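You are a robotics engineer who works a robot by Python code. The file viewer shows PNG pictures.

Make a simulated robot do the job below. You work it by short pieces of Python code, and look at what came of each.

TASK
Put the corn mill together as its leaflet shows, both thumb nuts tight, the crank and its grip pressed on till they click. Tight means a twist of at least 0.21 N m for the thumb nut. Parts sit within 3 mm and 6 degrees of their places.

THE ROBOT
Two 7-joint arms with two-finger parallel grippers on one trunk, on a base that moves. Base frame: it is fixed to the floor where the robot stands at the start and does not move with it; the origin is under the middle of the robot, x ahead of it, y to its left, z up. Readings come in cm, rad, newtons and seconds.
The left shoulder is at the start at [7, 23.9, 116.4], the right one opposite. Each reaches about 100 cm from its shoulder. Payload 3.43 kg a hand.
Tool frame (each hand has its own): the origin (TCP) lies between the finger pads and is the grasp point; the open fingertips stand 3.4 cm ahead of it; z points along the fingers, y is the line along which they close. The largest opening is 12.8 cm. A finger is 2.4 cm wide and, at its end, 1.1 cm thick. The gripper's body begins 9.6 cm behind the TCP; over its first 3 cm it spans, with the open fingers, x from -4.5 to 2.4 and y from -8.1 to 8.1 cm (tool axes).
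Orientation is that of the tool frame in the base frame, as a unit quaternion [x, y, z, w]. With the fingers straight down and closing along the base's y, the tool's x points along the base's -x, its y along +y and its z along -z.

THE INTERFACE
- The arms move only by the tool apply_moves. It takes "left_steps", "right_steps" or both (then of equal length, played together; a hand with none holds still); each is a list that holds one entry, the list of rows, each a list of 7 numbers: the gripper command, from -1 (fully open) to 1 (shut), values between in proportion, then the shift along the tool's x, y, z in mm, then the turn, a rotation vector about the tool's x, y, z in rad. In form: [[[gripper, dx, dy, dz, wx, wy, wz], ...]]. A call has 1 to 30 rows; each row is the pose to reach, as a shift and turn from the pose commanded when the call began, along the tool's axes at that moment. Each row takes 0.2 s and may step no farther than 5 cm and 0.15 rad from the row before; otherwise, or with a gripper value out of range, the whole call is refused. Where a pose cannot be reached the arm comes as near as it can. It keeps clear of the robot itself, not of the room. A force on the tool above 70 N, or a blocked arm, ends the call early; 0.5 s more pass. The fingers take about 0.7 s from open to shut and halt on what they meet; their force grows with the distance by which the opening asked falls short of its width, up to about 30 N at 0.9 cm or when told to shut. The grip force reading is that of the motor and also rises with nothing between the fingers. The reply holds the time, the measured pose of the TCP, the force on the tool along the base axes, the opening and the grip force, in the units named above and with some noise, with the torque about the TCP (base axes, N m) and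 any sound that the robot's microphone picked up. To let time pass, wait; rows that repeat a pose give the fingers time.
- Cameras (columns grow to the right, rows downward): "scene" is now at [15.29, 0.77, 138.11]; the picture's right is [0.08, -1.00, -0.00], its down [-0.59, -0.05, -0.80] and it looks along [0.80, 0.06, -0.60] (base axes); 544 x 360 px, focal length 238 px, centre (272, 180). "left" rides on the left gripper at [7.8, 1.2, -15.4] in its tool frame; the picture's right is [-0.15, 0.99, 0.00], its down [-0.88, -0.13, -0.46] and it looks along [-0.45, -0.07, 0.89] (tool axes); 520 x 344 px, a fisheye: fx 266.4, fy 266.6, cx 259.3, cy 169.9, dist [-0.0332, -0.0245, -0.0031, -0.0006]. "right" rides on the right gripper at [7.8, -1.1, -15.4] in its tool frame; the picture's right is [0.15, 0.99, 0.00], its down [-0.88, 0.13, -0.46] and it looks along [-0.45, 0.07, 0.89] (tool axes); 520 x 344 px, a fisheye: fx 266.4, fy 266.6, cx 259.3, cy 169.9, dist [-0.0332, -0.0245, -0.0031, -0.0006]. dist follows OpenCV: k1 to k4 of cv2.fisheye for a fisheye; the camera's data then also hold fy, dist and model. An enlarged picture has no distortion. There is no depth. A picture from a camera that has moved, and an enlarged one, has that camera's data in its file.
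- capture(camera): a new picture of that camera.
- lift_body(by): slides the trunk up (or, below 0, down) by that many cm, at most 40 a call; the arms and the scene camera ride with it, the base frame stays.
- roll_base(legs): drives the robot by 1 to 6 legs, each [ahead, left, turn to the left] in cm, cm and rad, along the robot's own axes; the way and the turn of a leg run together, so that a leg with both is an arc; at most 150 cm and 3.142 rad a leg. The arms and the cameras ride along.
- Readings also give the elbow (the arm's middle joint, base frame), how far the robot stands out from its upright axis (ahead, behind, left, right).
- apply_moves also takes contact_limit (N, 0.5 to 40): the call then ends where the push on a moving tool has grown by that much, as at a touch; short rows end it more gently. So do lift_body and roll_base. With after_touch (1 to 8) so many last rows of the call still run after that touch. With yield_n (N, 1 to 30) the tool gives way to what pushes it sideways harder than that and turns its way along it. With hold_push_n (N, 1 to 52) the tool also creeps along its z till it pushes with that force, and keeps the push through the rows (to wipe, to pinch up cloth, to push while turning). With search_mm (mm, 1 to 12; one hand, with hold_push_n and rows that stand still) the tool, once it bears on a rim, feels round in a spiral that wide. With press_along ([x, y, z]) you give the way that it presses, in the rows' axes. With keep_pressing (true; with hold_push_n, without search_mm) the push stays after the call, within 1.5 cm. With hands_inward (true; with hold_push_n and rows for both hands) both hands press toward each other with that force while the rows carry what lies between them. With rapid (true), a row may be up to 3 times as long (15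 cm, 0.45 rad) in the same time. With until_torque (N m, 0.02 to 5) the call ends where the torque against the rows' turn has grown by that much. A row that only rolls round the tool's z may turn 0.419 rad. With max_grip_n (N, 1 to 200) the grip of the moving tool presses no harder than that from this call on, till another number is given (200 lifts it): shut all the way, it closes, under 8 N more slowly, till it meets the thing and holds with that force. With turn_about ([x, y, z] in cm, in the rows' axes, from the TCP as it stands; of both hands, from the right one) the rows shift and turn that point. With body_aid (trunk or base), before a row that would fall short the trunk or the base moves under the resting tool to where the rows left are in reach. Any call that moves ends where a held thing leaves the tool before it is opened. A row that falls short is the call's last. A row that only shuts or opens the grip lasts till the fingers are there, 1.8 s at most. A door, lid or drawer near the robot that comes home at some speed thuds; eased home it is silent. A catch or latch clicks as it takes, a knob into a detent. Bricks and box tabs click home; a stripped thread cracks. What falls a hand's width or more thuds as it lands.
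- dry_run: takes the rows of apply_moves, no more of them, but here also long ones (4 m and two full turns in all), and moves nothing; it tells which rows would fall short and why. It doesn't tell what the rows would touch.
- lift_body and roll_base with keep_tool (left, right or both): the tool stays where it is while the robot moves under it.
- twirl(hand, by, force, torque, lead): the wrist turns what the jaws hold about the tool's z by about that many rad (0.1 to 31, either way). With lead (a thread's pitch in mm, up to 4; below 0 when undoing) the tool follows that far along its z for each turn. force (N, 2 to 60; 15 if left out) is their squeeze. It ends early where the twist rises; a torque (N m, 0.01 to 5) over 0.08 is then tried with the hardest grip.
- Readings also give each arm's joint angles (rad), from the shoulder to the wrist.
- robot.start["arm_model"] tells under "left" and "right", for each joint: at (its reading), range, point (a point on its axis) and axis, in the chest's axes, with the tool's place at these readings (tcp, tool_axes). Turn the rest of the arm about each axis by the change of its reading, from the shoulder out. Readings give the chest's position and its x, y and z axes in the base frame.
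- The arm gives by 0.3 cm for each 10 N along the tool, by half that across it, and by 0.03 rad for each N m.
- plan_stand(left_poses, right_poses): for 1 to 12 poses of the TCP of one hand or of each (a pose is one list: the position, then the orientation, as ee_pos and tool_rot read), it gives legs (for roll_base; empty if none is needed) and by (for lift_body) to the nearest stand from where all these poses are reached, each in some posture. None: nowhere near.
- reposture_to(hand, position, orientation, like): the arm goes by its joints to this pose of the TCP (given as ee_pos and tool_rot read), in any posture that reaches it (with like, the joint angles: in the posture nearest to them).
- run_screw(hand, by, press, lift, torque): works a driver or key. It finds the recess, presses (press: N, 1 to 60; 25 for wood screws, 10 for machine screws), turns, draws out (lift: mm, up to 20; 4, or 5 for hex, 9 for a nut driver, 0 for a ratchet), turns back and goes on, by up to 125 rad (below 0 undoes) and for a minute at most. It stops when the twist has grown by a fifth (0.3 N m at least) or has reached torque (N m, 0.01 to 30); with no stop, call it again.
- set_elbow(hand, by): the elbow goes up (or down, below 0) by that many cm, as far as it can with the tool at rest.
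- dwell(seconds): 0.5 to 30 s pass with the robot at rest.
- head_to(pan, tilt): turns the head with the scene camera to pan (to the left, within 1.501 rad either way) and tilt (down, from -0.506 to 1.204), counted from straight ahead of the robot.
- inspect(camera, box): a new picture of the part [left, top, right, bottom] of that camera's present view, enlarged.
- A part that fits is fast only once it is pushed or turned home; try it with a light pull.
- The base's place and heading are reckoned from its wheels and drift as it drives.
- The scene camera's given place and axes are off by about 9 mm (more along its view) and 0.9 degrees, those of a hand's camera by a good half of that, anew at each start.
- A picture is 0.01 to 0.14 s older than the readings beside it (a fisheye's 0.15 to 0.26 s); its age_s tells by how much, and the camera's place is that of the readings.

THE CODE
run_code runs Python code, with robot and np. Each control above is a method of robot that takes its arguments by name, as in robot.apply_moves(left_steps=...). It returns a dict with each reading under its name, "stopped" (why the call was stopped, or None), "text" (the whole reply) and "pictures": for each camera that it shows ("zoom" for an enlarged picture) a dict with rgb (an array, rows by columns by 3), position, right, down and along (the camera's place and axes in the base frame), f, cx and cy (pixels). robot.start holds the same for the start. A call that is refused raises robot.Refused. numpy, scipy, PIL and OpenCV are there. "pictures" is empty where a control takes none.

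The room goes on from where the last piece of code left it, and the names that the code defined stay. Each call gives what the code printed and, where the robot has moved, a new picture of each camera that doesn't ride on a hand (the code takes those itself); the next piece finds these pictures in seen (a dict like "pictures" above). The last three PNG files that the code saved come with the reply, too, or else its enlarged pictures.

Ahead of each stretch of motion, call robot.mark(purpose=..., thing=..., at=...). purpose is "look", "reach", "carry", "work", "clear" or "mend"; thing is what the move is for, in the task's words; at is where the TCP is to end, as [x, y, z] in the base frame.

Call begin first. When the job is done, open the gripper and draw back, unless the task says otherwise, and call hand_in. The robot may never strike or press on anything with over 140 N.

Request:
begin()

```text
The code runs in /workdir/runs/start0.
time_s: 0.0
left_ee_pos: [57.11, 19.09, 114.14]
left_tool_rot: [-0.001, 1.0, 0.0, -0.001]
left_contact_force: [-0.1, -0.1, 0.7]
left_torque: [0.0, -0.04, 0.02]
left_gripper_width: 12.79
left_gripper_force: 0.1
left_joint angles: [1.819, 0.644, -1.33, 1.758, -1.292, 1.906, -1.957]
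left_elbow: [41.83, 46.99, 125.78]
right_ee_pos: [41.08, -16.32, 119.51]
right_tool_rot: [0.0, 1.0, 0.0, 0.0]
right_contact_force: [0.2, -0.1, -0.5]
right_torque: [-0.01, 0.03, 0.0]
right_gripper_width: 12.82
right_gripper_force: 0.0
right_joint angles: [1.829, 0.607, -1.026, 2.124, -0.979, 2.007, -1.429]
right_elbow: [41.98, -46.14, 127.24]
trunk travel left (down, up): [-64.4, 29.6]
robot x, y, heading: [0.1, -0.08, 0.002]
stands out: [62.3, 29.9, 55.0, 54.3]
chest position: [0.51, -0.1, 116.29]
chest axes: [[1.0, 0.0, -0.0041], [0.0, 1.0, -0.0001], [0.0041, 0.0001, 1.0]]
head pan, tilt: [0.079, 0.635]
at 0 s; pictures: scene
```

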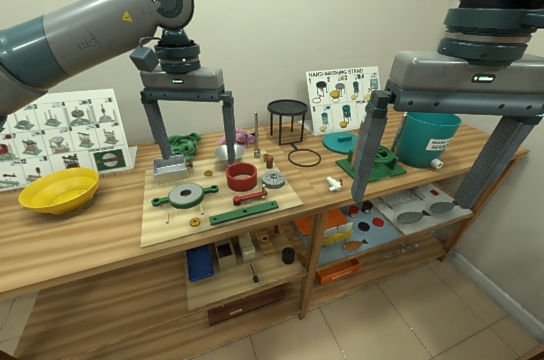

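```python
print(robot.start.keys())
s=robot.start['pictures']['scene']
print({k:v for k,v in s.items() if k!='rgb'})
print(robot.start['arm_model'])
r=robot.inspect(camera='scene',box=[0,80,140,200])
r=robot.inspect(camera='scene',box=[130,130,310,250])
r=robot.inspect(camera='scene',box=[290,50,470,200])
print(r['text'])
print({k:(v if k!='rgb' else v.shape) for k,v in r['pictures']['zoom'].items()})
```

```text
dict_keys(['stopped', 'text', 'time_s', 'left_ee_pos', 'left_tool_rot', 'left_contact_force', 'left_torque', 'left_gripper_width', 'left_gripper_force', 'left_joint angles', 'left_elbow', 'right_ee_pos', 'right_tool_rot', 'right_contact_force', 'right_torque', 'right_gripper_width', 'right_gripper_force', 'right_joint angles', 'right_elbow', 'trunk travel left (down, up)', 'robot x, y, heading', 'stands out', 'chest position', 'chest axes', 'head pan, tilt', 'pictures', 'arm_model'])
{'position': array([ 15.29,   0.77, 138.11]), 'right': array([ 7.830e-02, -9.969e-01, -2.000e-04]), 'down': array([-0.5942, -0.0465, -0.8029]), 'along': array([ 0.8005,  0.063 , -0.5961]), 'f': 238.0, 'cx': 272.0, 'cy': 180.0, 'age_s': 0.037}
{'left': {'at': [1.81863, 0.64455, -1.33081, 1.75755, -1.29242, 1.9066, -1.95599], 'range': [[-1.15192, 2.96706], [-0.40143, 2.56563], [-2.56563, 2.56563], [0.03491, 2.51327], [-2.86234, 2.86234], [-2.00713, 2.00713], [-3.00197, 3.00197]], 'point': [[6.52, 16.32, 0.06], [6.52, 23.93, 0.07], [16.47, 31.65, 2.63], [41.34, 47.14, 9.83], [47.94, 39.17, 14.27], [56.02, 19.15, 21.88], [56.06, 19.15, 16.38]], 'axis': [[0.0, -1.0, -0.0001], [-0.2493, -0.0001, 0.9684], [-0.7742, -0.6008, -0.1993], [0.3805, -0.19, -0.9051], [-0.3533, 0.8746, -0.3321], [0.9263, 0.3767, 0.0066], [-0.0072, 0.0001, 1.0]], 'slides': [False, False, False, False, False, False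, False], 'tcp': [56.19, 19.15, -1.72], 'tool_axes': [[-1.0, -0.0011, -0.0072], [-0.0011, 1.0, -0.0001], [0.0072, -0.0001, -1.0]]}, 'right': {'at': [1.8298, 0.60737, -1.02573, 2.12476, -0.97896, 2.00695, -1.42925], 'range': [[-1.15192, 2.96706], [-0.40143, 2.56563], [-2.56563, 2.56563], [0.03491, 2.51327], [-2.86234, 2.86234], [-2.00713, 2.00713], [-3.00197, 3.00197]], 'point': [[6.52, -16.34, 0.06], [6.52, -23.95, 0.06], [16.71, -31.29, 2.81], [41.59, -46.12, 11.26], [42.95, -36.83, 17.47], [39.95, -16.29, 27.11], [39.99, -16.29, 21.61]], 'axis': [[0.0, -1.0, -0.0001], [0.2601, 0.0001, -0.9656], [0.7928, -0.5708, 0.2136], [-0.5082, -0.4258, 0.7486], [-0.131, 0.8973, 0.4214], [-0.99, -0.1412, -0.0071], [0.0072, 0.0, -1.0]], 'slides': [False, False, False, False, False, False, False], 'tcp': [40.12, -16.29, 3.51], 'tool_axes': [[-1.0, 0.0, -0.0072], [0.0, 1.0, 0.0], [0.0072, 0.0, -1.0]]}}
2.40 times; it has an f, cx and cy of its own
{'position': array([ 15.29,   0.77, 138.11]), 'right': array([ 7.830e-02, -9.969e-01, -2.000e-04]), 'down': array([-0.5942, -0.0465, -0.8029]), 'along': array([ 0.8005,  0.063 , -0.5961]), 'f': 571.1, 'cx': 12.8, 'cy': 312.0, 'age_s': 0.037, 'rgb': (360, 544, 3)}
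at 0 s; pictures: 002_zoom.png, 003_zoom.png, 004_zoom.png
```

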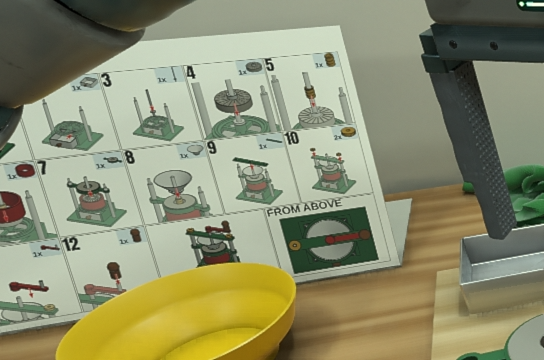

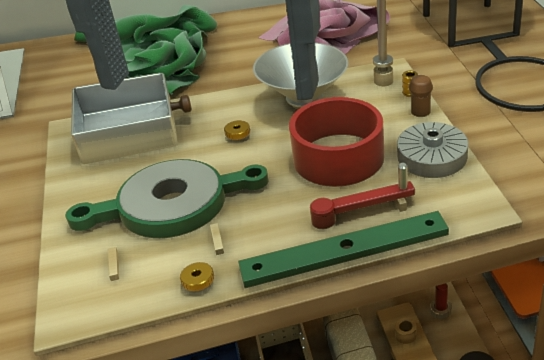

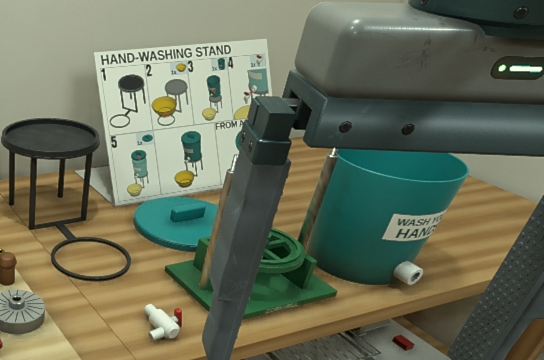

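```python
from PIL import Image
def save(p,name):
    Image.fromarray(np.asarray(p['rgb']).astype(np.uint8)).save(name)
L0=robot.capture(camera='left')['pictures']['left']; R0=robot.capture(camera='right')['pictures']['right']
S0=robot.capture(camera='scene')['pictures']['scene']
print({k:v for k,v in L0.items() if k!='rgb'})
save(L0,'l.png');save(R0,'r.png')
robot.mark(purpose='look',thing='leaflet',at=[57.1,19.1,114.1])
r=robot.head_to(pan=0.7,tilt=0.5)
print(r['text'])
```

```text
{'position': array([ 49.44,  20.36, 129.42]), 'right': array([1.456e-01, 9.894e-01, 5.000e-04]), 'down': array([ 0.8808, -0.1298,  0.4554]), 'along': array([ 0.4506, -0.0659, -0.8904]), 'f': 266.4, 'cx': 259.3, 'cy': 169.9, 'fy': 266.6, 'dist': array([-0.0332, -0.0245, -0.0031, -0.0006]), 'model': 'fisheye', 'age_s': 0.225}
time_s: 1.4
left_ee_pos: [57.14, 19.1, 114.14]
left_tool_rot: [-0.001, 1.0, 0.0, -0.001]
left_contact_force: [-0.2, -0.8, 0.0]
left_torque: [-0.04, 0.01, 0.02]
left_gripper_width: 12.79
left_gripper_force: 0.1
left_joint angles: [1.819, 0.644, -1.33, 1.756, -1.292, 1.908, -1.957]
left_elbow: [41.83, 46.99, 125.78]
right_ee_pos: [41.11, -16.32, 119.54]
right_tool_rot: [0.0, 1.0, 0.0, 0.0]
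right_contact_force: [-0.8, -0.6, -0.1]
right_torque: [-0.01, 0.01, 0.01]
right_gripper_width: 12.82
right_gripper_force: 0.1
right_joint angles: [1.829, 0.607, -1.026, 2.122, -0.979, 2.007, -1.429]
right_elbow: [41.98, -46.14, 127.24]
trunk travel left (down, up): [-64.4, 29.6]
robot x, y, heading: [0.1, -0.08, 0.002]
stands out: [62.4, 29.9, 55.0, 54.3]
chest position: [0.51, -0.1, 116.29]
chest axes: [[1.0, 0.0, -0.0041], [0.0, 1.0, -0.0001], [0.0041, 0.0001, 1.0]]
head pan, tilt: [0.698, 0.499]
at 1 s; pictures: scene, l.png, r.png
```

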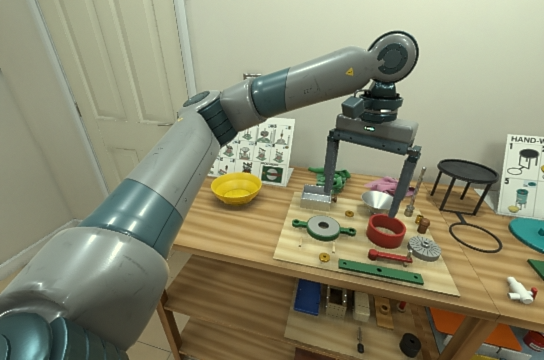

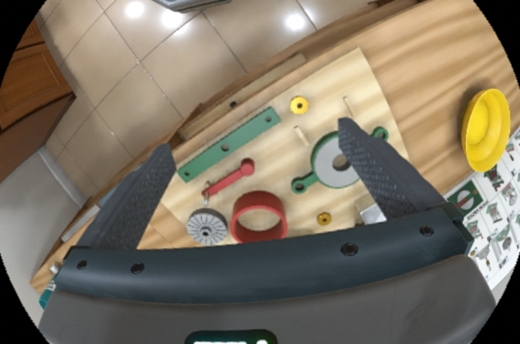

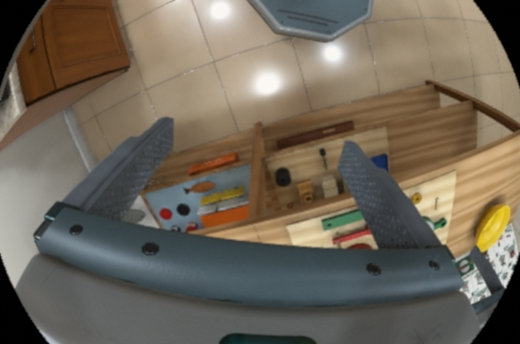

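```python
S1=seen['scene']
print({k:v for k,v in S1.items() if k!='rgb'})
r=robot.inspect(camera='scene',box=[200,110,300,190])
r=robot.inspect(camera='scene',box=[250,115,300,165])
r=robot.inspect(camera='scene',box=[240,145,300,190])
```

```text
{'position': array([ 13.39,   6.58, 139.47]), 'right': array([ 0.643 , -0.7658, -0.0026]), 'down': array([-0.3707, -0.3083, -0.8761]), 'along': array([ 0.6701,  0.5643, -0.4822]), 'f': 238.0, 'cx': 272.0, 'cy': 180.0, 'age_s': 0.047}
at 1 s; pictures: 010_zoom.png, 011_zoom.png, 012_zoom.png
```

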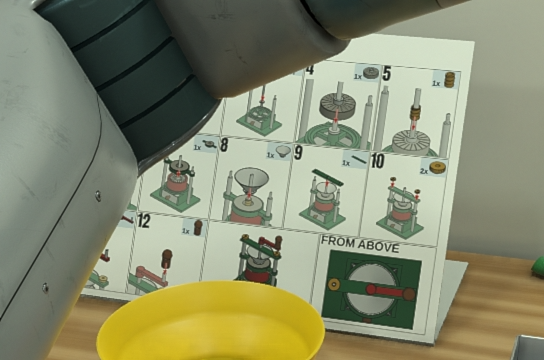

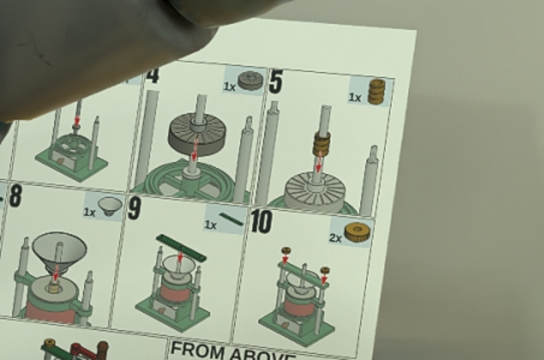

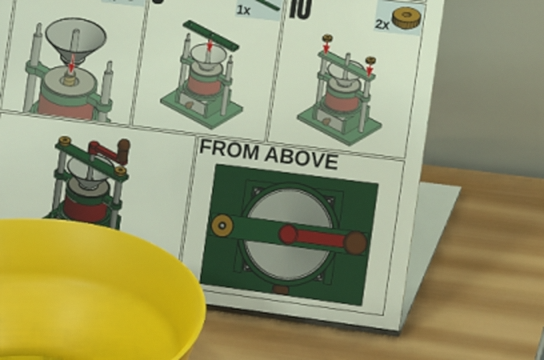

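```python
r=robot.inspect(camera='left',box=[440,140,520,300])
print(r['text'])
r=robot.inspect(camera='right',box=[450,200,520,310])
r=robot.inspect(camera='left',box=[150,80,400,250])
```

```text
0.83 times; it has an f, cx and cy of its own
at 1 s; pictures: 013_zoom.png, 014_zoom.png, 015_zoom.png
```

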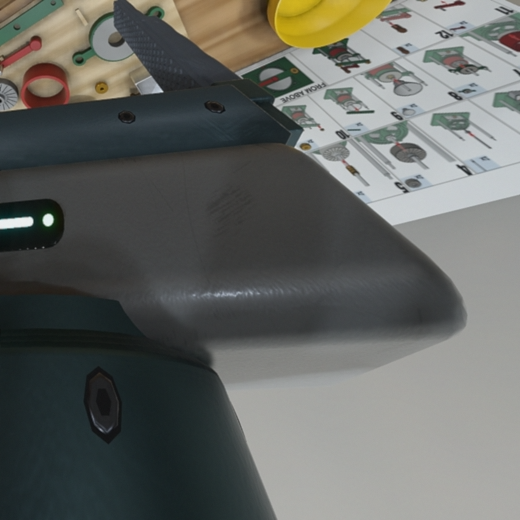

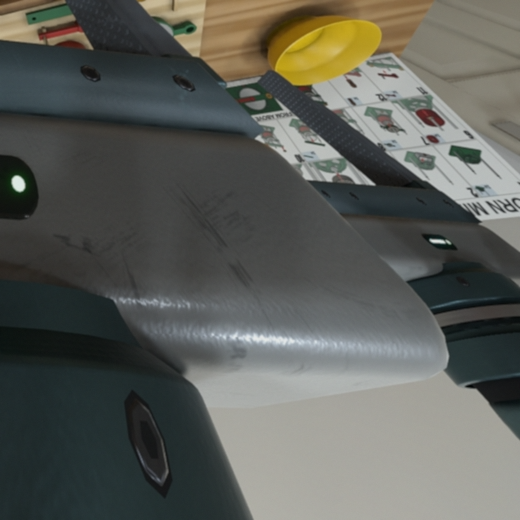

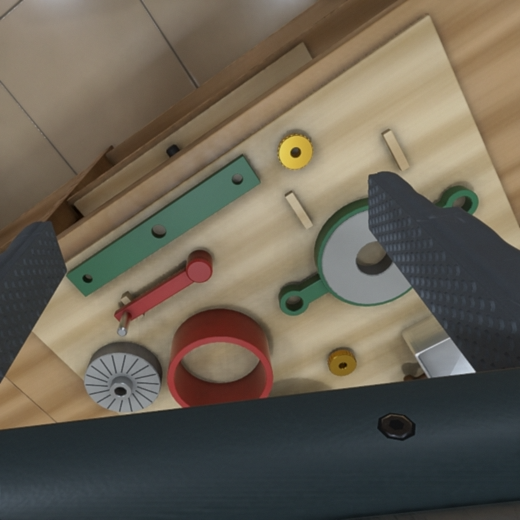

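```python
def zoom(cam,box,name=None,rot=0):
    r=robot.inspect(camera=cam,box=box); p=r['pictures']['zoom']
    if name:
        im=Image.fromarray(np.asarray(p['rgb']).astype(np.uint8))
        if rot: im=im.rotate(rot,expand=True)
        im.save(name)
    return p
p=zoom('right',[480,240,502,272],'a.png',180)
print({k:v for k,v in p.items() if k!='rgb'})
p=zoom('right',[475,262,495,290],'b.png',180)
p=zoom('left',[490,150,520,210],'c.png',180)
```

```text
{'position': array([ 33.34, -17.51, 134.83]), 'right': array([-1.461e-01,  9.893e-01,  2.000e-04]), 'down': array([0.8816, 0.1301, 0.4536]), 'along': array([ 0.4487,  0.0664, -0.8913]), 'f': 1154.4, 'cx': -1420.6, 'cy': -373.4, 'age_s': 0.241}
at 1 s; pictures: a.png, b.png, c.png
```

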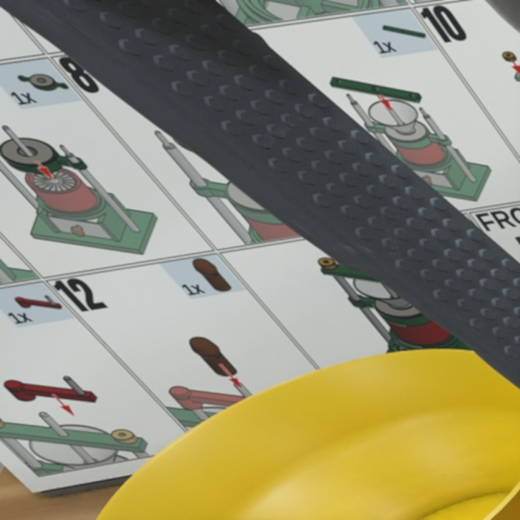

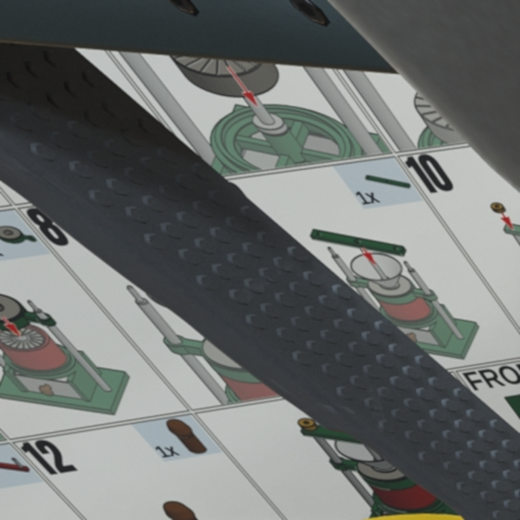

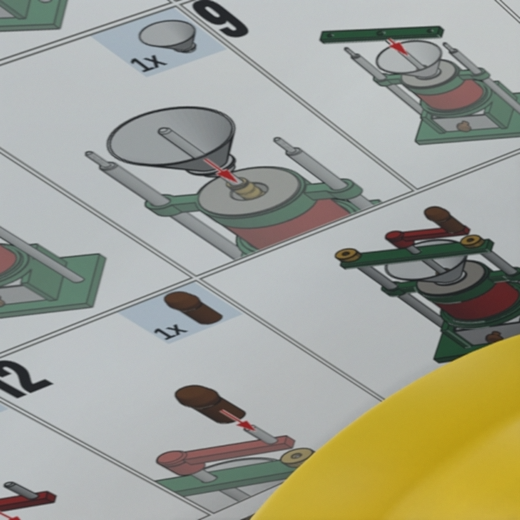

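```python
import cv2
from scipy.spatial.transform import Rotation as Rot
def ray(p,u,v):
    if p.get('model')=='fisheye':
        K=np.array([[p['f'],0,p['cx']],[0,p['fy'],p['cy']],[0,0,1.]])
        x,y=cv2.fisheye.undistortPoints(np.array([[[u,v]]],float),K,np.array(p['dist'],float))[0,0]
    else:
        x=(u-p['cx'])/p['f']; y=(v-p['cy'])/p.get('fy',p['f'])
    d=p['along']+x*p['right']+y*p['down']
    return np.array(p['position']),d/np.linalg.norm(d)
def proj(p,X):
    X=np.atleast_2d(np.array(X,float))-p['position']
    c=np.stack([X@p['right'],X@p['down'],X@p['along']],1)
    if p.get('model')=='fisheye':
        r=np.hypot(c[:,0],c[:,1]); th=np.arctan2(r,c[:,2]); k=p['dist']
        td=th*(1+k[0]*th**2+k[1]*th**4+k[2]*th**6+k[3]*th**8)
        return np.stack([p['cx']+p['f']*td*c[:,0]/np.maximum(r,1e-9),p['cy']+p['fy']*td*c[:,1]/np.maximum(r,1e-9)],1)
    return np.stack([p['cx']+p['f']*c[:,0]/c[:,2],p['cy']+p.get('fy',p['f'])*c[:,1]/c[:,2]],1)
def onz(p,u,v,z):
    o,d=ray(p,u,v); return o+d*(z-o[2])/d[2]
def tri(obs):
    A=np.zeros((3,3));b=np.zeros(3);rs=[]
    for p,u,v in obs:
        o,d=ray(p,u,v);M=np.eye(3)-np.outer(d,d);A+=M;b+=M@o;rs.append((o,M))
    X=np.linalg.solve(A,b)
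    return X,[round(float(np.linalg.norm(M@(X-o))),2) for o,M in rs]
def facing(p,up=(0,0,1),size=700,scale=1.0):
    h,w=p['rgb'].shape[:2]
    o,a=ray(p,w/2,h/2)
    r=np.cross(a,up); r/=np.linalg.norm(r); d=np.cross(a,r)
    ang=max(np.arccos(np.clip(ray(p,u,v)[1]@a,-1,1)) for u,v in [(0,h/2),(w,h/2),(w/2,0),(w/2,h)])
    f=scale*size/2/np.tan(ang)
    uu,vv=np.meshgrid(np.arange(size),np.arange(size))
    D=a+((uu-size/2)/f)[...,None]*r+((vv-size/2)/f)[...,None]*d
    uv=proj(p,o+D.reshape(-1,3)).reshape(size,size,2).astype(np.float32)
    im=cv2.remap(np.asarray(p['rgb']).astype(np.uint8),uv[...,0],uv[...,1],cv2.INTER_CUBIC)
    return dict(rgb=im,position=o,right=r,down=d,along=a,f=f,cx=size/2,cy=size/2)
save(facing(zoom('right',[492,255,510,275])),'a.png')
save(facing(zoom('right',[494,235,512,258])),'b.png')
save(facing(zoom('left',[490,200,520,250])),'c.png')
```

```text
at 1 s; pictures: a.png, b.png, c.png
```

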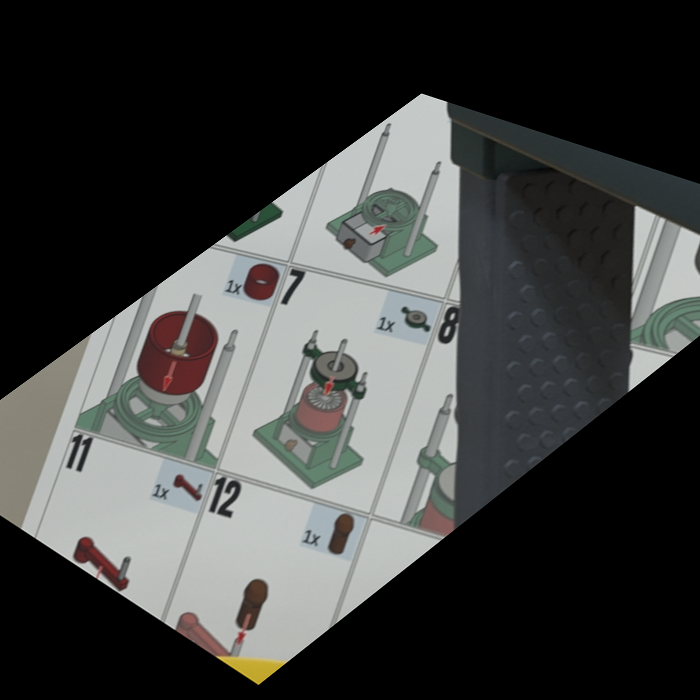

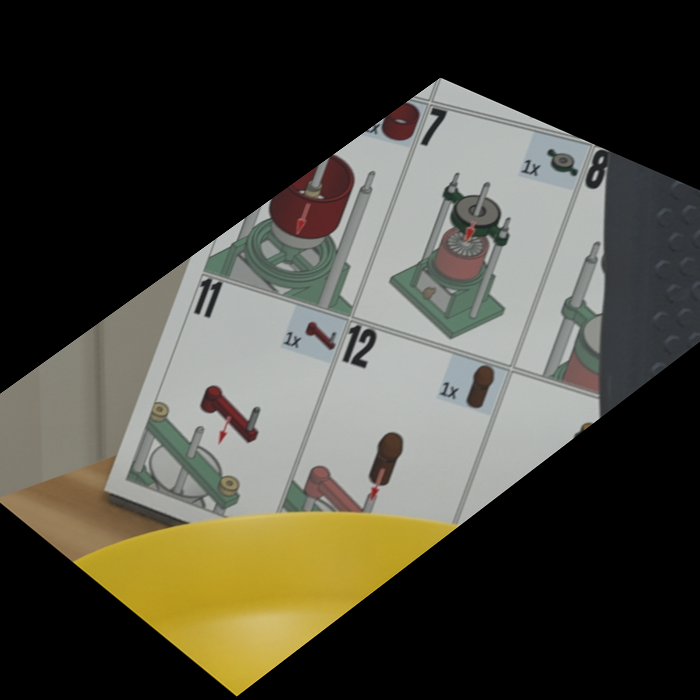

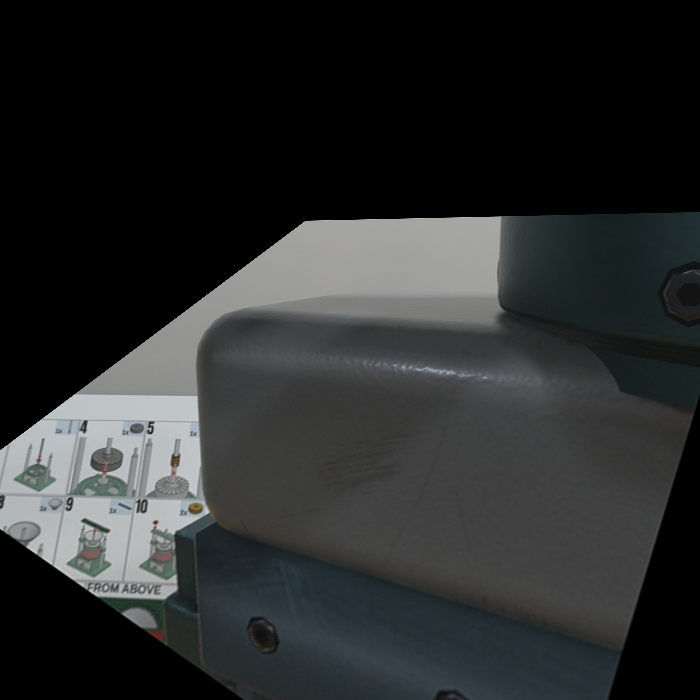

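```python
save(facing(zoom('right',[494,266,507,281])),'a.png')
save(facing(zoom('left',[503,205,519,235])),'b.png')
save(facing(zoom('left',[480,235,510,270])),'c.png')
```

```text
at 1 s; pictures: a.png, b.png, c.png
```

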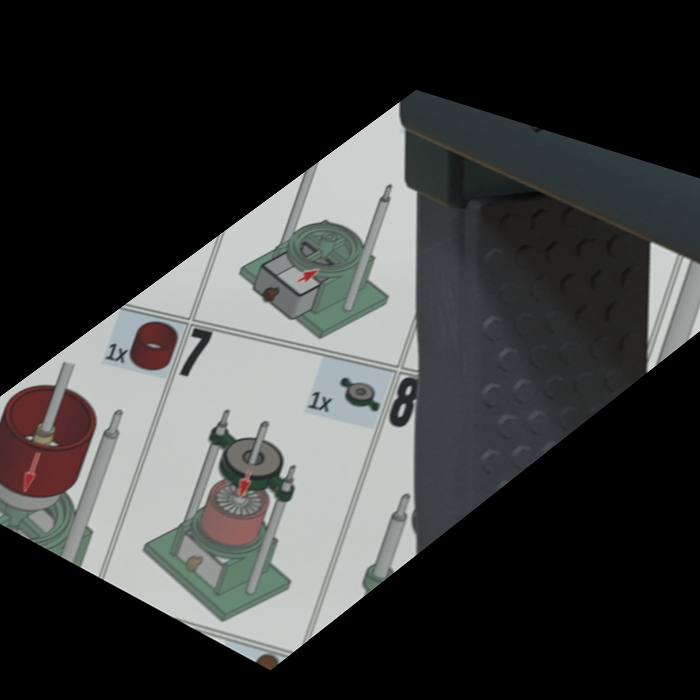

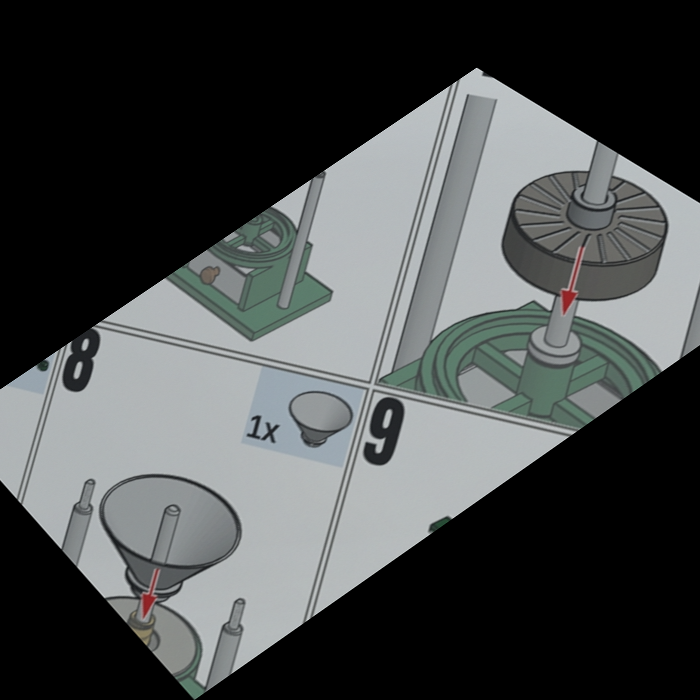

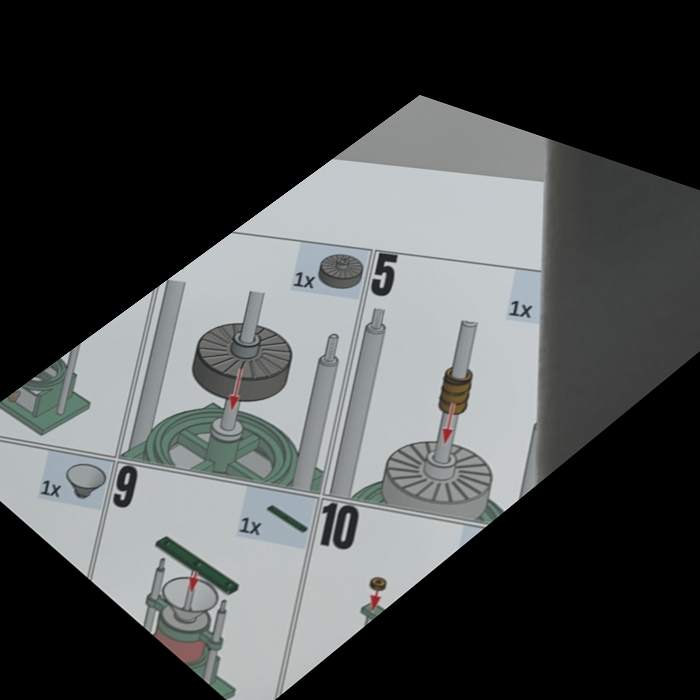

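```python
Z1=zoom('scene',[275,175,385,270],'a.png')
Z2=zoom('scene',[335,160,465,295],'b.png')
Z3=zoom('left',[170,90,330,245],'c.png')
```

```text
at 1 s; pictures: a.png, b.png, c.png
```

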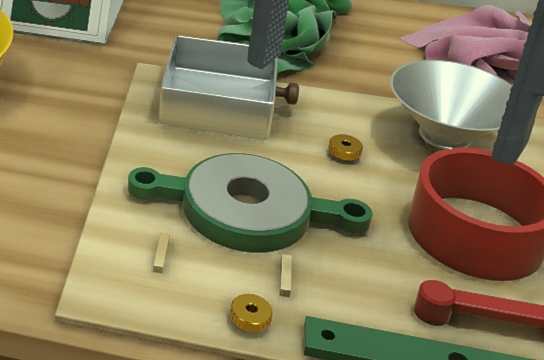

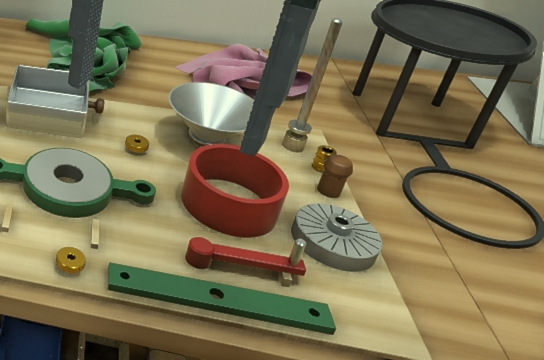

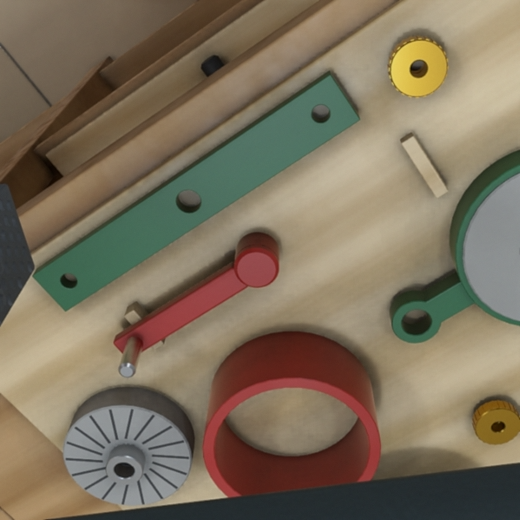

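```python
np.set_printoptions(precision=2,suppress=True,linewidth=160)
print('nut1',tri([(Z1,251,308),(Z3,418,68)]))
print('nut2',tri([(Z1,345,143),(Z3,498,426)]))
print('bridgeL',tri([(Z1,327,335),(Z3,321,113)]))
print('bridgeM',tri([(Z2,216.5,293),(Z3,189,201)]))
print('bridgeR',tri([(Z2,314,312),(Z3,68.5,280.5)]))
print('ear',tri([(Z1,353,210),(Z3,416,321)]))
print('hub',tri([(Z1,436,290),(Z3,257,268)]))
print('pin',tri([(Z2,300,242),(Z3,126,370)]))
print('burr',tri([(Z2,342,220),(Z3,123,470)]))
robot.mark(purpose='look',thing='mill base',at=[41.1,-16.3,119.5])
r=robot.head_to(pan=-0.45,tilt=0.55)
S2=robot.capture(camera='scene')['pictures']['scene']
```

```text
nut1 (array([59.53, 25.74, 88.85]), [0.54, 0.54])
nut2 (array([81.91, 28.73, 89.72]), [0.45, 0.45])
bridgeL (array([61.22, 20.56, 88.4 ]), [0.49, 0.49])
bridgeM (array([65.01, 12.7 , 88.5 ]), [0.41, 0.41])
bridgeR (array([68.8 ,  4.83, 88.47]), [0.39, 0.39])
ear (array([73.71, 24.34, 89.66]), [0.46, 0.46])
hub (array([68.82, 15.9 , 90.04]), [0.42, 0.42])
pin (array([72.68,  8.02, 92.56]), [0.38, 0.38])
burr (array([80.75,  5.51, 91.13]), [0.29, 0.29])
at 3 s; pictures: scene
```

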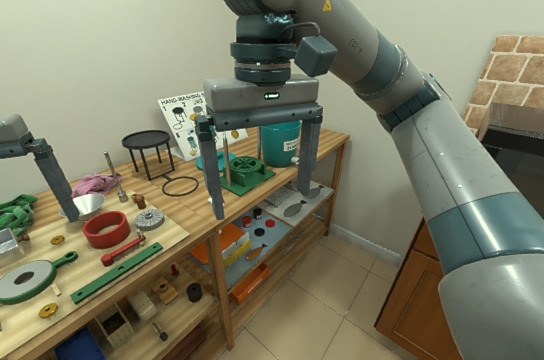

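```python
B1=zoom('scene',[205,125,295,200],'a.png')
Z4=zoom('scene',[60,140,180,260],'b.png')
Z5=zoom('scene',[95,145,160,215],'c.png')
print({k:v for k,v in B1.items() if k!='rgb'})
```

```text
{'position': array([ 14.63,  -4.37, 138.95]), 'right': array([-0.44, -0.9 ,  0.  ]), 'down': array([-0.47,  0.23, -0.85]), 'along': array([ 0.77, -0.37, -0.53]), 'f': 1142.3, 'cx': 377.6, 'cy': 264.0, 'age_s': 0.018}
at 3 s; pictures: a.png, b.png, c.png
```

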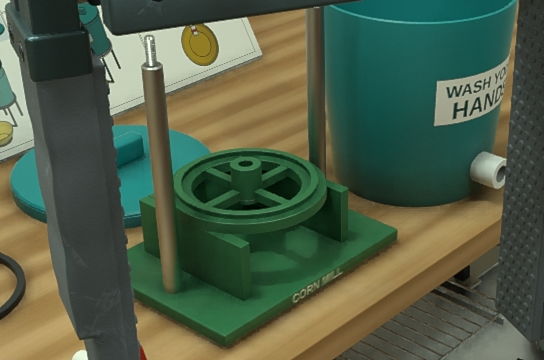

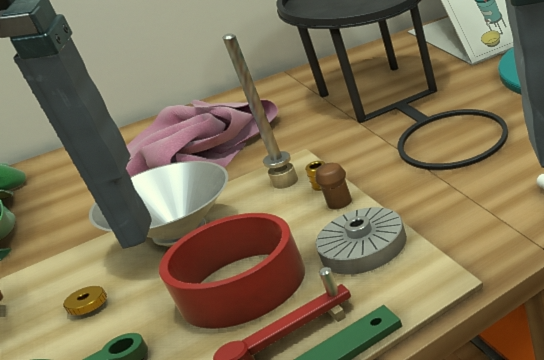

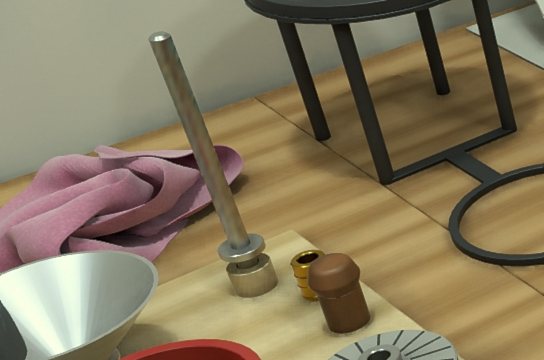

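```python
for n,(u,v) in dict(fl=(224,339),fr=(397,230),bl=(126,250)).items(): print(n,onz(B1,u,v,88.3))
print('postL foot',onz(B1,171,289,88.3))
print('edge',onz(B1,330,350,87.2),onz(B1,500,220,87.2))
print('edge',onz(S0,0,292,87.2),onz(S0,320,208,87.2),onz(S0,520,152,87.2))
print('board',onz(S0,140,246,87.8),onz(S0,304,205,87.8))
a=onz(S0,0,292,87.2);b=onz(S0,520,152,87.2)
e=(a-b)[:2];e/=np.linalg.norm(e);th=np.arctan2(-e[0],e[1]);print(th)
def ben(X,th=th): 
    X=np.array(X,float); return np.array([X[0]*np.cos(th)+X[1]*np.sin(th),-X[0]*np.sin(th)+X[1]*np.cos(th),X[2]])
print('edge',ben(a),ben(b))
for n,X in dict(fl=onz(B1,224,339,88.3),fr=onz(B1,397,230,88.3),post=onz(B1,171,289,88.3),nut1=[59.53,25.74,88.85],nut2=[81.91,28.73,89.7],bridge=[65,12.7,88.5],burr=[80.75,5.5,91],shaft=onz(Z5,253,284,87.8),drawer=onz(Z1,215,128,87.8),hopper=onz(Z1,445,138,87.8),ring=onz(Z2,233,203,87.8),tap=onz(S0,334,186,88),stand=onz(Z5,385,180,87.3)).items(): print(n,np.array(X),ben(X))
```

```text
fl [ 83.57 -24.8   88.3 ]
fr [ 92.69 -44.11  88.3 ]
bl [ 99.69 -21.58  88.3 ]
postL foot [ 92.07 -23.24  88.3 ]
edge [ 80.17 -32.09  87.2 ] [ 91.94 -54.33  87.2 ]
edge [37.85 62.49 87.2 ] [70.31 -9.81 87.2 ] [111.86 -97.66  87.2 ]
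board [51.69 37.83 87.8 ] [70.64 -4.84 87.8 ]
0.43294038985870925
edge [60.57 40.85 87.2 ] [  60.57 -135.58   87.2 ]
fl [ 83.57 -24.8   88.3 ] [ 65.45 -57.57  88.3 ]
fr [ 92.69 -44.11  88.3 ] [ 65.64 -78.93  88.3 ]
post [ 92.07 -23.24  88.3 ] [ 73.83 -59.72  88.3 ]
nut1 [59.53 25.74 88.85] [64.84 -1.61 88.85]
nut2 [81.91 28.73 89.7 ] [86.41 -8.29 89.7 ]
bridge [65.  12.7 88.5] [ 64.33 -15.74  88.5 ]
burr [80.75  5.5  91.  ] [ 75.61 -28.89  91.  ]
shaft [99.57 13.47 87.8 ] [ 96.04 -29.55  87.8 ]
drawer [78.46 40.7  87.8 ] [88.3   4.03 87.8 ]
hopper [91.12 22.97 87.8 ] [ 92.35 -17.38  87.8 ]
ring [79.95 16.07 87.8 ] [ 79.31 -18.95  87.8 ]
tap [ 80.81 -15.32  88.  ] [ 66.93 -47.8   88.  ]
stand [111.55   4.71  87.3 ] [103.23 -42.53  87.3 ]
at 3 s; pictures: none, as the robot has not moved
```

```python
C1=zoom('scene',[330,20,544,360],'a.png')
print('cab corner',onz(S2,375,328,0),ben(onz(S2,375,328,0)))
print('cab bottom',onz(S2,412,358,0),ben(onz(S2,412,358,0)))
print('bench right leg',ben(onz(S2,326,234,0)),'mid leg',ben(onz(S2,229,338,0)))
print('cab in R0',ben(onz(R0,132,66,0)),ben(onz(R0,112,5,0)),'L0',ben(onz(L0,76,93,0)),ben(onz(L0,38,22,0)))
for z in (15,25,35): print('base front',z,onz(R0,272,32,z),onz(R0,345,40,z),onz(R0,372,18,z))
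F1=zoom('scene',[185,100,335,230],'b.png')
F2=zoom('right',[230,0,400,80],'c.png')
```

```text
cab corner [ 51.79 -85.97   0.  ] [ 10.94 -99.77   0.  ]
cab bottom [ 33.11 -91.78   0.  ] [ -8.45 -97.2    0.  ]
bench right leg [  67.05 -147.32    0.  ] mid leg [ 69.53 -44.97   0.  ]
cab in R0 [  8.86 -97.55   0.  ] [-32.68 -98.66   0.  ] L0 [   6.5  -101.39    0.  ] [ -65.95 -101.86    0.  ]
base front 15 [ 26.36 -12.93  15.  ] [22.86 20.17 15.  ] [ 7.84 31.66 15.  ]
base front 25 [ 26.93 -13.31  25.  ] [23.73 17.03 25.  ] [ 9.96 27.55 25.  ]
base front 35 [ 27.51 -13.69  35.  ] [24.6  13.88 35.  ] [12.08 23.45 35.  ]
at 3 s; pictures: a.png, b.png, c.png
```

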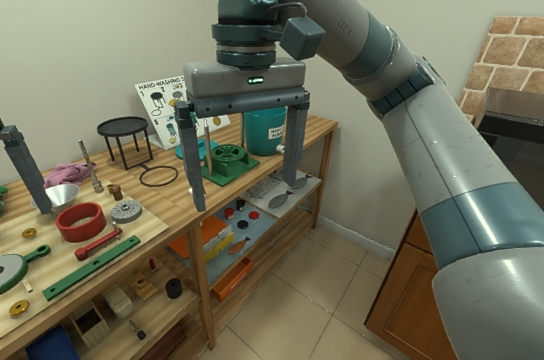

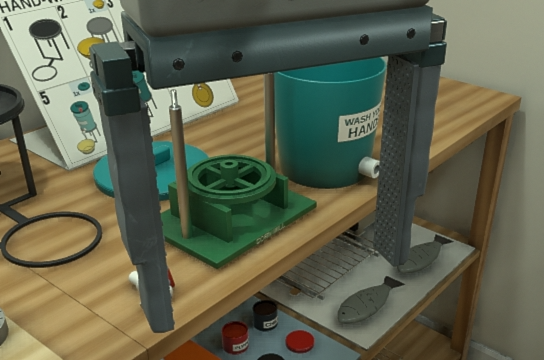

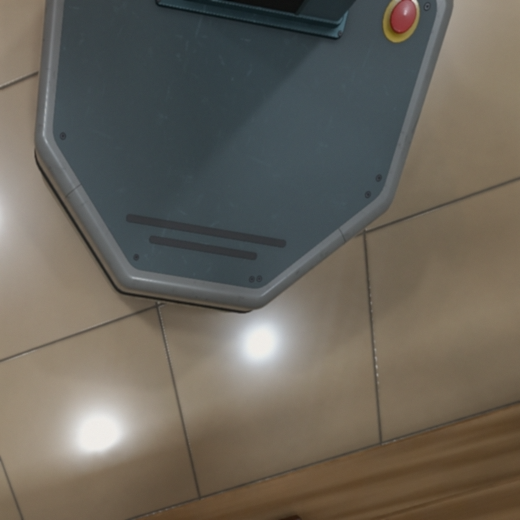

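```python
def zat(p,u,v,xy):
    o,d=ray(p,u,v); t=((np.array(xy[:2])-o[:2])@d[:2])/(d[:2]@d[:2]); X=o+t*d
    return round(X[2],2),round(float(np.linalg.norm(X[:2]-np.array(xy[:2]))),2)
pl=onz(B1,170,285,88.3)
print('post top',zat(B1,150,37,pl),'shoulder',zat(B1,152,66,pl))
c=pl+8.7*np.array([np.sin(th),-np.cos(th),0])
print('bearing top',zat(B1,245,163,c),'ring',zat(B1,250,185,c))
sh=onz(Z5,253,284,87.8)
print('shaft top',zat(Z5,160,37,sh),'collar',zat(Z5,240,246,sh),'holder',zat(Z5,247,264,sh))
P1=zoom('left',[175,195,240,250],'a.png')
P2=zoom('left',[195,150,265,210],'b.png')
P3=zoom('left',[280,110,400,235],'c.png')
```

```text
post top (np.float64(109.5), 0.54) shoulder (np.float64(107.29), 0.46)
bearing top (np.float64(96.03), 0.4) ring (np.float64(93.95), 0.7)
shaft top (np.float64(106.58), 0.34) collar (np.float64(90.97), 0.13) holder (np.float64(89.46), 0.11)
at 3 s; pictures: a.png, b.png, c.png
```

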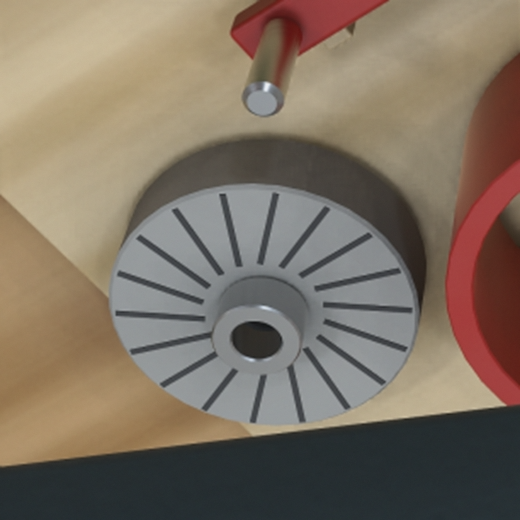

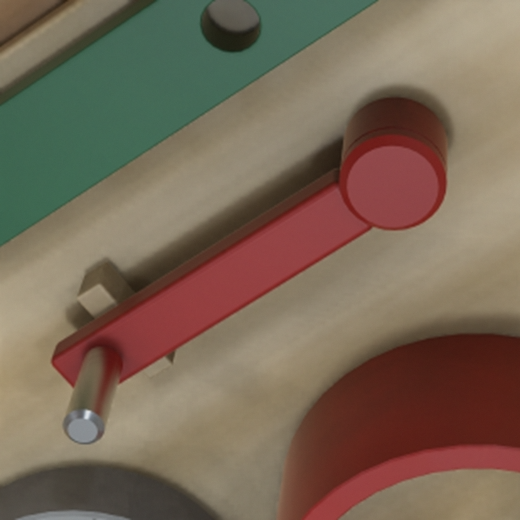

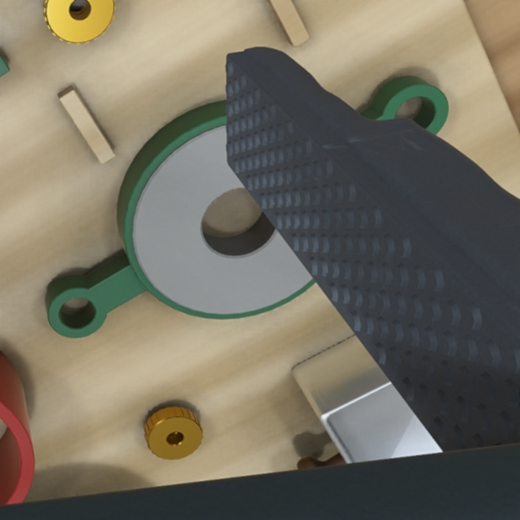

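```python
from scipy.optimize import least_squares
AM=robot.start['arm_model']
def fk(hand,q):
    m=AM[hand];R=np.eye(3);t=np.zeros(3);pts=[]
    for i in range(7):
        p=np.array(m['point'][i]);a=np.array(m['axis'][i]);a=a/np.linalg.norm(a)
        pts.append(R@p+t)
        Ri=Rot.from_rotvec(a*(q[i]-m['at'][i])).as_matrix()
        t=R@(p-Ri@p)+t;R=R@Ri
    return R@np.array(m['tcp'])+t,R@np.array(m['tool_axes']).T,pts
def ik(hand,P,Rm,q0=None,w=0.3):
    m=AM[hand];q0=np.array(m['at'] if q0 is None else q0);rg=np.array(m['range'])
    def f(q):
        p,R,_=fk(hand,q);return np.r_[p-P,30*Rot.from_matrix(R@Rm.T).as_rotvec(),w*(q-q0)]
    s=least_squares(f,np.clip(q0,rg[:,0]+.02,rg[:,1]-.02),bounds=(rg[:,0],rg[:,1]))
    return s.x,np.linalg.norm(s.fun[:6])
DOWN=np.diag([-1.,1,-1])
def Rz(a): return Rot.from_rotvec([0,0,a]).as_matrix()
def Ry(a): return Rot.from_rotvec([0,a,0]).as_matrix()
def ori0(yaw,tilt): return Rz(np.radians(yaw))@Ry(-np.radians(tilt))@DOWN
poses=dict(drawer=((88,1,92),90,0),drin=((64,-68.3,93),0,0),shaft=((96,-29.5,106),0,0),shin=((73.8,-68.3,116),0,0),burr=((75,-29,91),0,30),burrhi=((73,-68.3,117),0,30),burrlo=((73,-68.3,99),0,30),screw=((91,-31,92),60,0),hop=((92,-17,94),0,0),bridge=((64.3,-15.7,91.4),90,0),brin=((73.8,-68.3,112),90,0),nut1=((64.8,-1.6,91.4),0,0),nutR=((73.8,-77,112),0,0),grip=((73.8,-77,123),0,0))
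for (su,sv,dz) in [(21,-54,12),(21,-50,12),(18,-52,10)]:
    print(su,sv,dz)
    for n,(P,y,t) in poses.items():
        q,e=ik('left',np.array(P)-[su,sv,116.3+dz],ori0(y,t))
        print('  ',n,q,round(e,2),fk('left',q)[2][3]+[su,sv,116.3+dz])
```

```text
21 -54 12
   drawer [ 1.34  0.94 -1.54  1.08 -1.62  1.38 -1.43] 0.0 [ 54.86   2.5  122.22]
   drin [ 1.31 -0.03 -1.62  1.76 -1.83  1.58 -1.34] 0.0 [ 68.74 -34.81 117.19]
   shaft [ 1.56  0.5  -1.52  1.12 -1.59  1.61 -2.52] 0.01 [ 66.75 -12.54 128.34]
   shin [ 1.71 -0.04 -1.45  1.49 -1.44  1.7  -1.6 ] 0.0 [ 69.7  -35.06 134.87]
   burr [ 1.15  0.94 -1.6   2.26 -2.52  1.35 -1.71] 0.01 [ 52.85   2.72 116.97]
   burrhi [ 1.74 -0.05 -1.49  1.85 -1.88  1.76 -1.28] 0.0 [ 69.45 -35.53 136.04]
   burrlo [ 1.41 -0.05 -1.67  1.85 -2.24  1.7  -1.25] 0.01 [ 69.58 -35.6  121.54]
   screw [ 1.35  0.56 -1.54  1.32 -1.73  1.45 -1.33] 0.0 [ 64.75 -10.19 120.26]
   hop [ 1.4   0.73 -1.56  1.22 -1.66  1.43 -2.64] 0.01 [ 61.18  -3.99 122.58]
   bridge [ 1.22  1.25 -1.58  2.19 -1.86  1.37 -0.6 ] 0.01 [ 43.17   9.55 122.74]
   brin [ 1.69 -0.03 -1.53  1.51 -1.45  1.61 -0.02] 0.01 [ 69.9  -34.75 133.74]
   nut1 [ 1.35  1.44 -1.71  1.96 -1.74  1.25 -2.6 ] 0.01 [ 35.89  12.01 126.06]
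   nutR [ 1.67 -0.25 -1.5   1.24 -1.5   1.65 -1.65] 0.0 [ 68.01 -43.8  132.68]
   grip [ 1.84 -0.27 -1.41  1.12 -1.37  1.76 -1.7 ] 0.01 [ 66.28 -44.74 139.73]
21 -50 12
   drawer [ 1.34  0.92 -1.53  1.18 -1.64  1.38 -1.32] 0.0 [ 55.21   6.18 122.07]
   drin [ 1.32 -0.13 -1.64  1.65 -1.82  1.56 -1.35] 0.0 [ 68.26 -34.77 117.82]
   shaft [ 1.56  0.44 -1.52  1.11 -1.59  1.61 -2.46] 0.01 [ 67.74 -10.94 128.36]
   shin [ 1.72 -0.14 -1.46  1.37 -1.44  1.69 -1.62] 0.0 [ 68.99 -35.12 135.09]
   burr [ 1.15  0.84 -1.61  2.25 -2.53  1.43 -1.64] 0.01 [ 55.85   3.72 115.84]
   burrhi [ 1.76 -0.14 -1.5   1.74 -1.88  1.73 -1.3 ] 0.0 [ 68.67 -35.32 136.57]
   burrlo [ 1.43 -0.15 -1.69  1.74 -2.21  1.67 -1.25] 0.01 [ 69.01 -35.52 122.35]
   screw [ 1.35  0.49 -1.54  1.31 -1.74  1.45 -1.27] 0.0 [ 65.94  -8.72 120.03]
   hop [ 1.4   0.68 -1.56  1.25 -1.67  1.44 -2.56] 0.0 [ 62.3   -1.54 122.43]
   bridge [ 1.18  1.17 -1.53  2.23 -1.88  1.42 -0.49] 0.01 [ 45.96  12.06 121.1 ]
   brin [ 1.69 -0.13 -1.54  1.4  -1.45  1.61 -0.04] 0.01 [ 69.23 -34.83 133.85]
   nut1 [ 1.34  1.4  -1.7   2.03 -1.77  1.27 -2.48] 0.01 [ 37.66  15.59 125.57]
   nutR [ 1.68 -0.36 -1.5   1.08 -1.49  1.64 -1.7 ] 0.01 [ 66.25 -44.14 132.88]
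   grip [ 1.85 -0.39 -1.42  0.95 -1.38  1.76 -1.77] 0.01 [ 64.24 -45.28 139.72]
18 -52 10
   drawer [ 1.38  0.85 -1.53  0.98 -1.62  1.42 -1.44] 0.0 [ 54.6    2.12 120.85]
   drin [ 1.36 -0.08 -1.61  1.65 -1.78  1.56 -1.41] 0.0 [ 66.08 -34.55 117.58]
   shaft [ 1.6   0.38 -1.53  0.92 -1.58  1.63 -2.6 ] 0.01 [ 65.46 -15.07 127.69]
   shin [ 1.74 -0.11 -1.44  1.31 -1.43  1.72 -1.71] 0.0 [ 66.06 -35.82 134.17]
   burr [ 1.21  0.88 -1.58  2.2  -2.45  1.37 -1.73] 0.01 [ 52.5    2.78 115.79]
   burrhi [ 1.78 -0.08 -1.49  1.71 -1.86  1.71 -1.38] 0.0 [ 65.92 -34.85 135.68]
   burrlo [ 1.47 -0.09 -1.66  1.74 -2.19  1.65 -1.32] 0.01 [ 66.69 -35.01 121.87]
   screw [ 1.39  0.47 -1.54  1.18 -1.7   1.47 -1.38] 0.0 [ 63.61 -11.56 119.56]
   hop [ 1.43  0.64 -1.55  1.09 -1.64  1.46 -2.68] 0.01 [ 60.55  -5.16 121.47]
   bridge [ 1.26  1.17 -1.53  2.14 -1.81  1.43 -0.59] 0.01 [ 43.23  10.17 120.52]
   brin [ 1.73 -0.1  -1.53  1.34 -1.42  1.63 -0.13] 0.01 [ 66.31 -35.4  133.16]
   nut1 [ 1.37  1.37 -1.66  1.93 -1.71  1.32 -2.57] 0.01 [ 35.77  13.33 123.83]
   nutR [ 1.7  -0.33 -1.49  1.02 -1.48  1.67 -1.78] 0.01 [ 63.64 -44.93 132.02]
   grip [ 1.88 -0.37 -1.41  0.86 -1.38  1.79 -1.86] 0.01 [ 61.29 -46.57 138.69]
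at 3 s; pictures: none, as the robot has not moved
```

```python
tgt=Rz(th)@np.array([20.5,-57,0]); T=0.436
V=np.array([[np.sin(T)/T,-(1-np.cos(T))/T],[(1-np.cos(T))/T,np.sin(T)/T]])
al=np.linalg.solve(V,tgt[:2]-[0.1,-0.08]);print(al)
endL=tgt+Rz(T)@np.array([57.1,19.1,126.1])
robot.mark(purpose='reach',thing='corn mill parts',at=[float(x) for x in endL])
r=robot.lift_body(by=12)
print(r['stopped'])
r=robot.roll_base(legs=[[float(al[0]),float(al[1]),T]])
print(r['stopped'])
r=robot.head_to(pan=0.3,tilt=0.85)
print(r['text'])
```

```text
[ 32.36 -51.62]
None
None
time_s: 11.1
left_ee_pos: [87.37, -1.78, 126.13]
left_tool_rot: [-0.216, 0.976, 0.0, -0.001]
left_contact_force: [-0.7, 0.7, -0.1]
left_torque: [0.0, 0.02, -0.02]
left_gripper_width: 12.79
left_gripper_force: 0.0
left_joint angles: [1.82, 0.644, -1.332, 1.758, -1.292, 1.906, -1.957]
left_elbow: [61.61, 17.1, 138.27]
right_ee_pos: [87.71, -40.82, 131.39]
right_tool_rot: [-0.216, 0.976, 0.0, -0.001]
right_contact_force: [-0.1, 0.3, 0.7]
right_torque: [0.0, 0.02, 0.0]
right_gripper_width: 12.82
right_gripper_force: 0.0
right_joint angles: [1.831, 0.607, -1.025, 2.126, -0.976, 2.007, -1.428]
right_elbow: [101.16, -67.19, 139.43]
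trunk travel left (down, up): [-76.3, 17.7]
robot x, y, heading: [43.87, -43.32, 0.436]
stands out: [62.4, 29.9, 55.0, 54.3]
chest position: [44.08, -43.19, 128.32]
chest axes: [[0.9067, 0.4218, -0.0041], [-0.4218, 0.9067, -0.0001], [0.0037, 0.0018, 1.0]]
head pan, tilt: [0.3, 0.852]
at 11 s; pictures: scene
```

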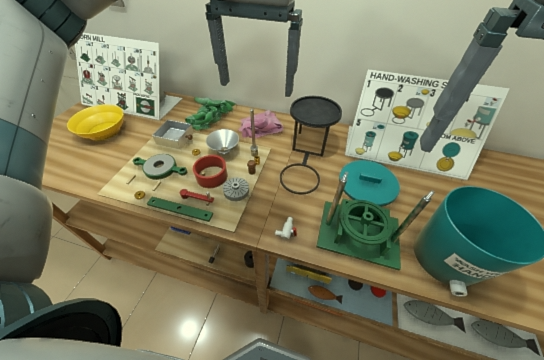

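```python
TH=0.436; RW=Rz(TH)   # W (bench) -> base
last=r
def toW(p):
    q=dict(p)
    for k in ('position','right','down','along'): q[k]=RW.T@np.array(p[k],float)
    return q
def pose(hand,r=None):
    r=r or last
    return RW.T@np.array(r[hand+'_ee_pos'],float),RW.T@Rot.from_quat(r[hand+'_tool_rot']).as_matrix()
PIC={}
def Z(cam,box,key,name=None,up=1):
    r=robot.inspect(camera=cam,box=[float(b) for b in box]); p=toW(r['pictures']['zoom']);p['cam']=cam;PIC[key]=p
    if name: save(p,name)
    return p
def CAP(cam,key,name=None):
    r=robot.capture(camera=cam);p=toW(r['pictures'][cam]);p['cam']=cam;PIC[key]=p
    if name: save(p,name)
    return p
print(robot.capture(camera='left').keys()); print(repr(last['left_tool_rot']),repr(last['left_ee_pos']))
np.set_printoptions(precision=4); print(robot.capture(camera='left')['pictures']['left']['right'],np.array(last['left_tool_rot']));np.set_printoptions(precision=2)
CAP('scene','s0')
save(facing(Z('scene',[72,32,165,120],'leaf'),size=900),'a.png')
Z('scene',[310,165,445,275],'s0mill','b.png')
Z('scene',[95,105,280,235],'s0board','c.png');
```

```text
dict_keys(['stopped', 'text', 'taken', 'pictures'])
[-0.216, 0.976, 0.0, -0.001] [87.37, -1.78, 126.13]
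[-0.2858  0.9583  0.0003] [-0.216  0.976  0.    -0.001]
at 11 s; pictures: a.png, b.png, c.png
```

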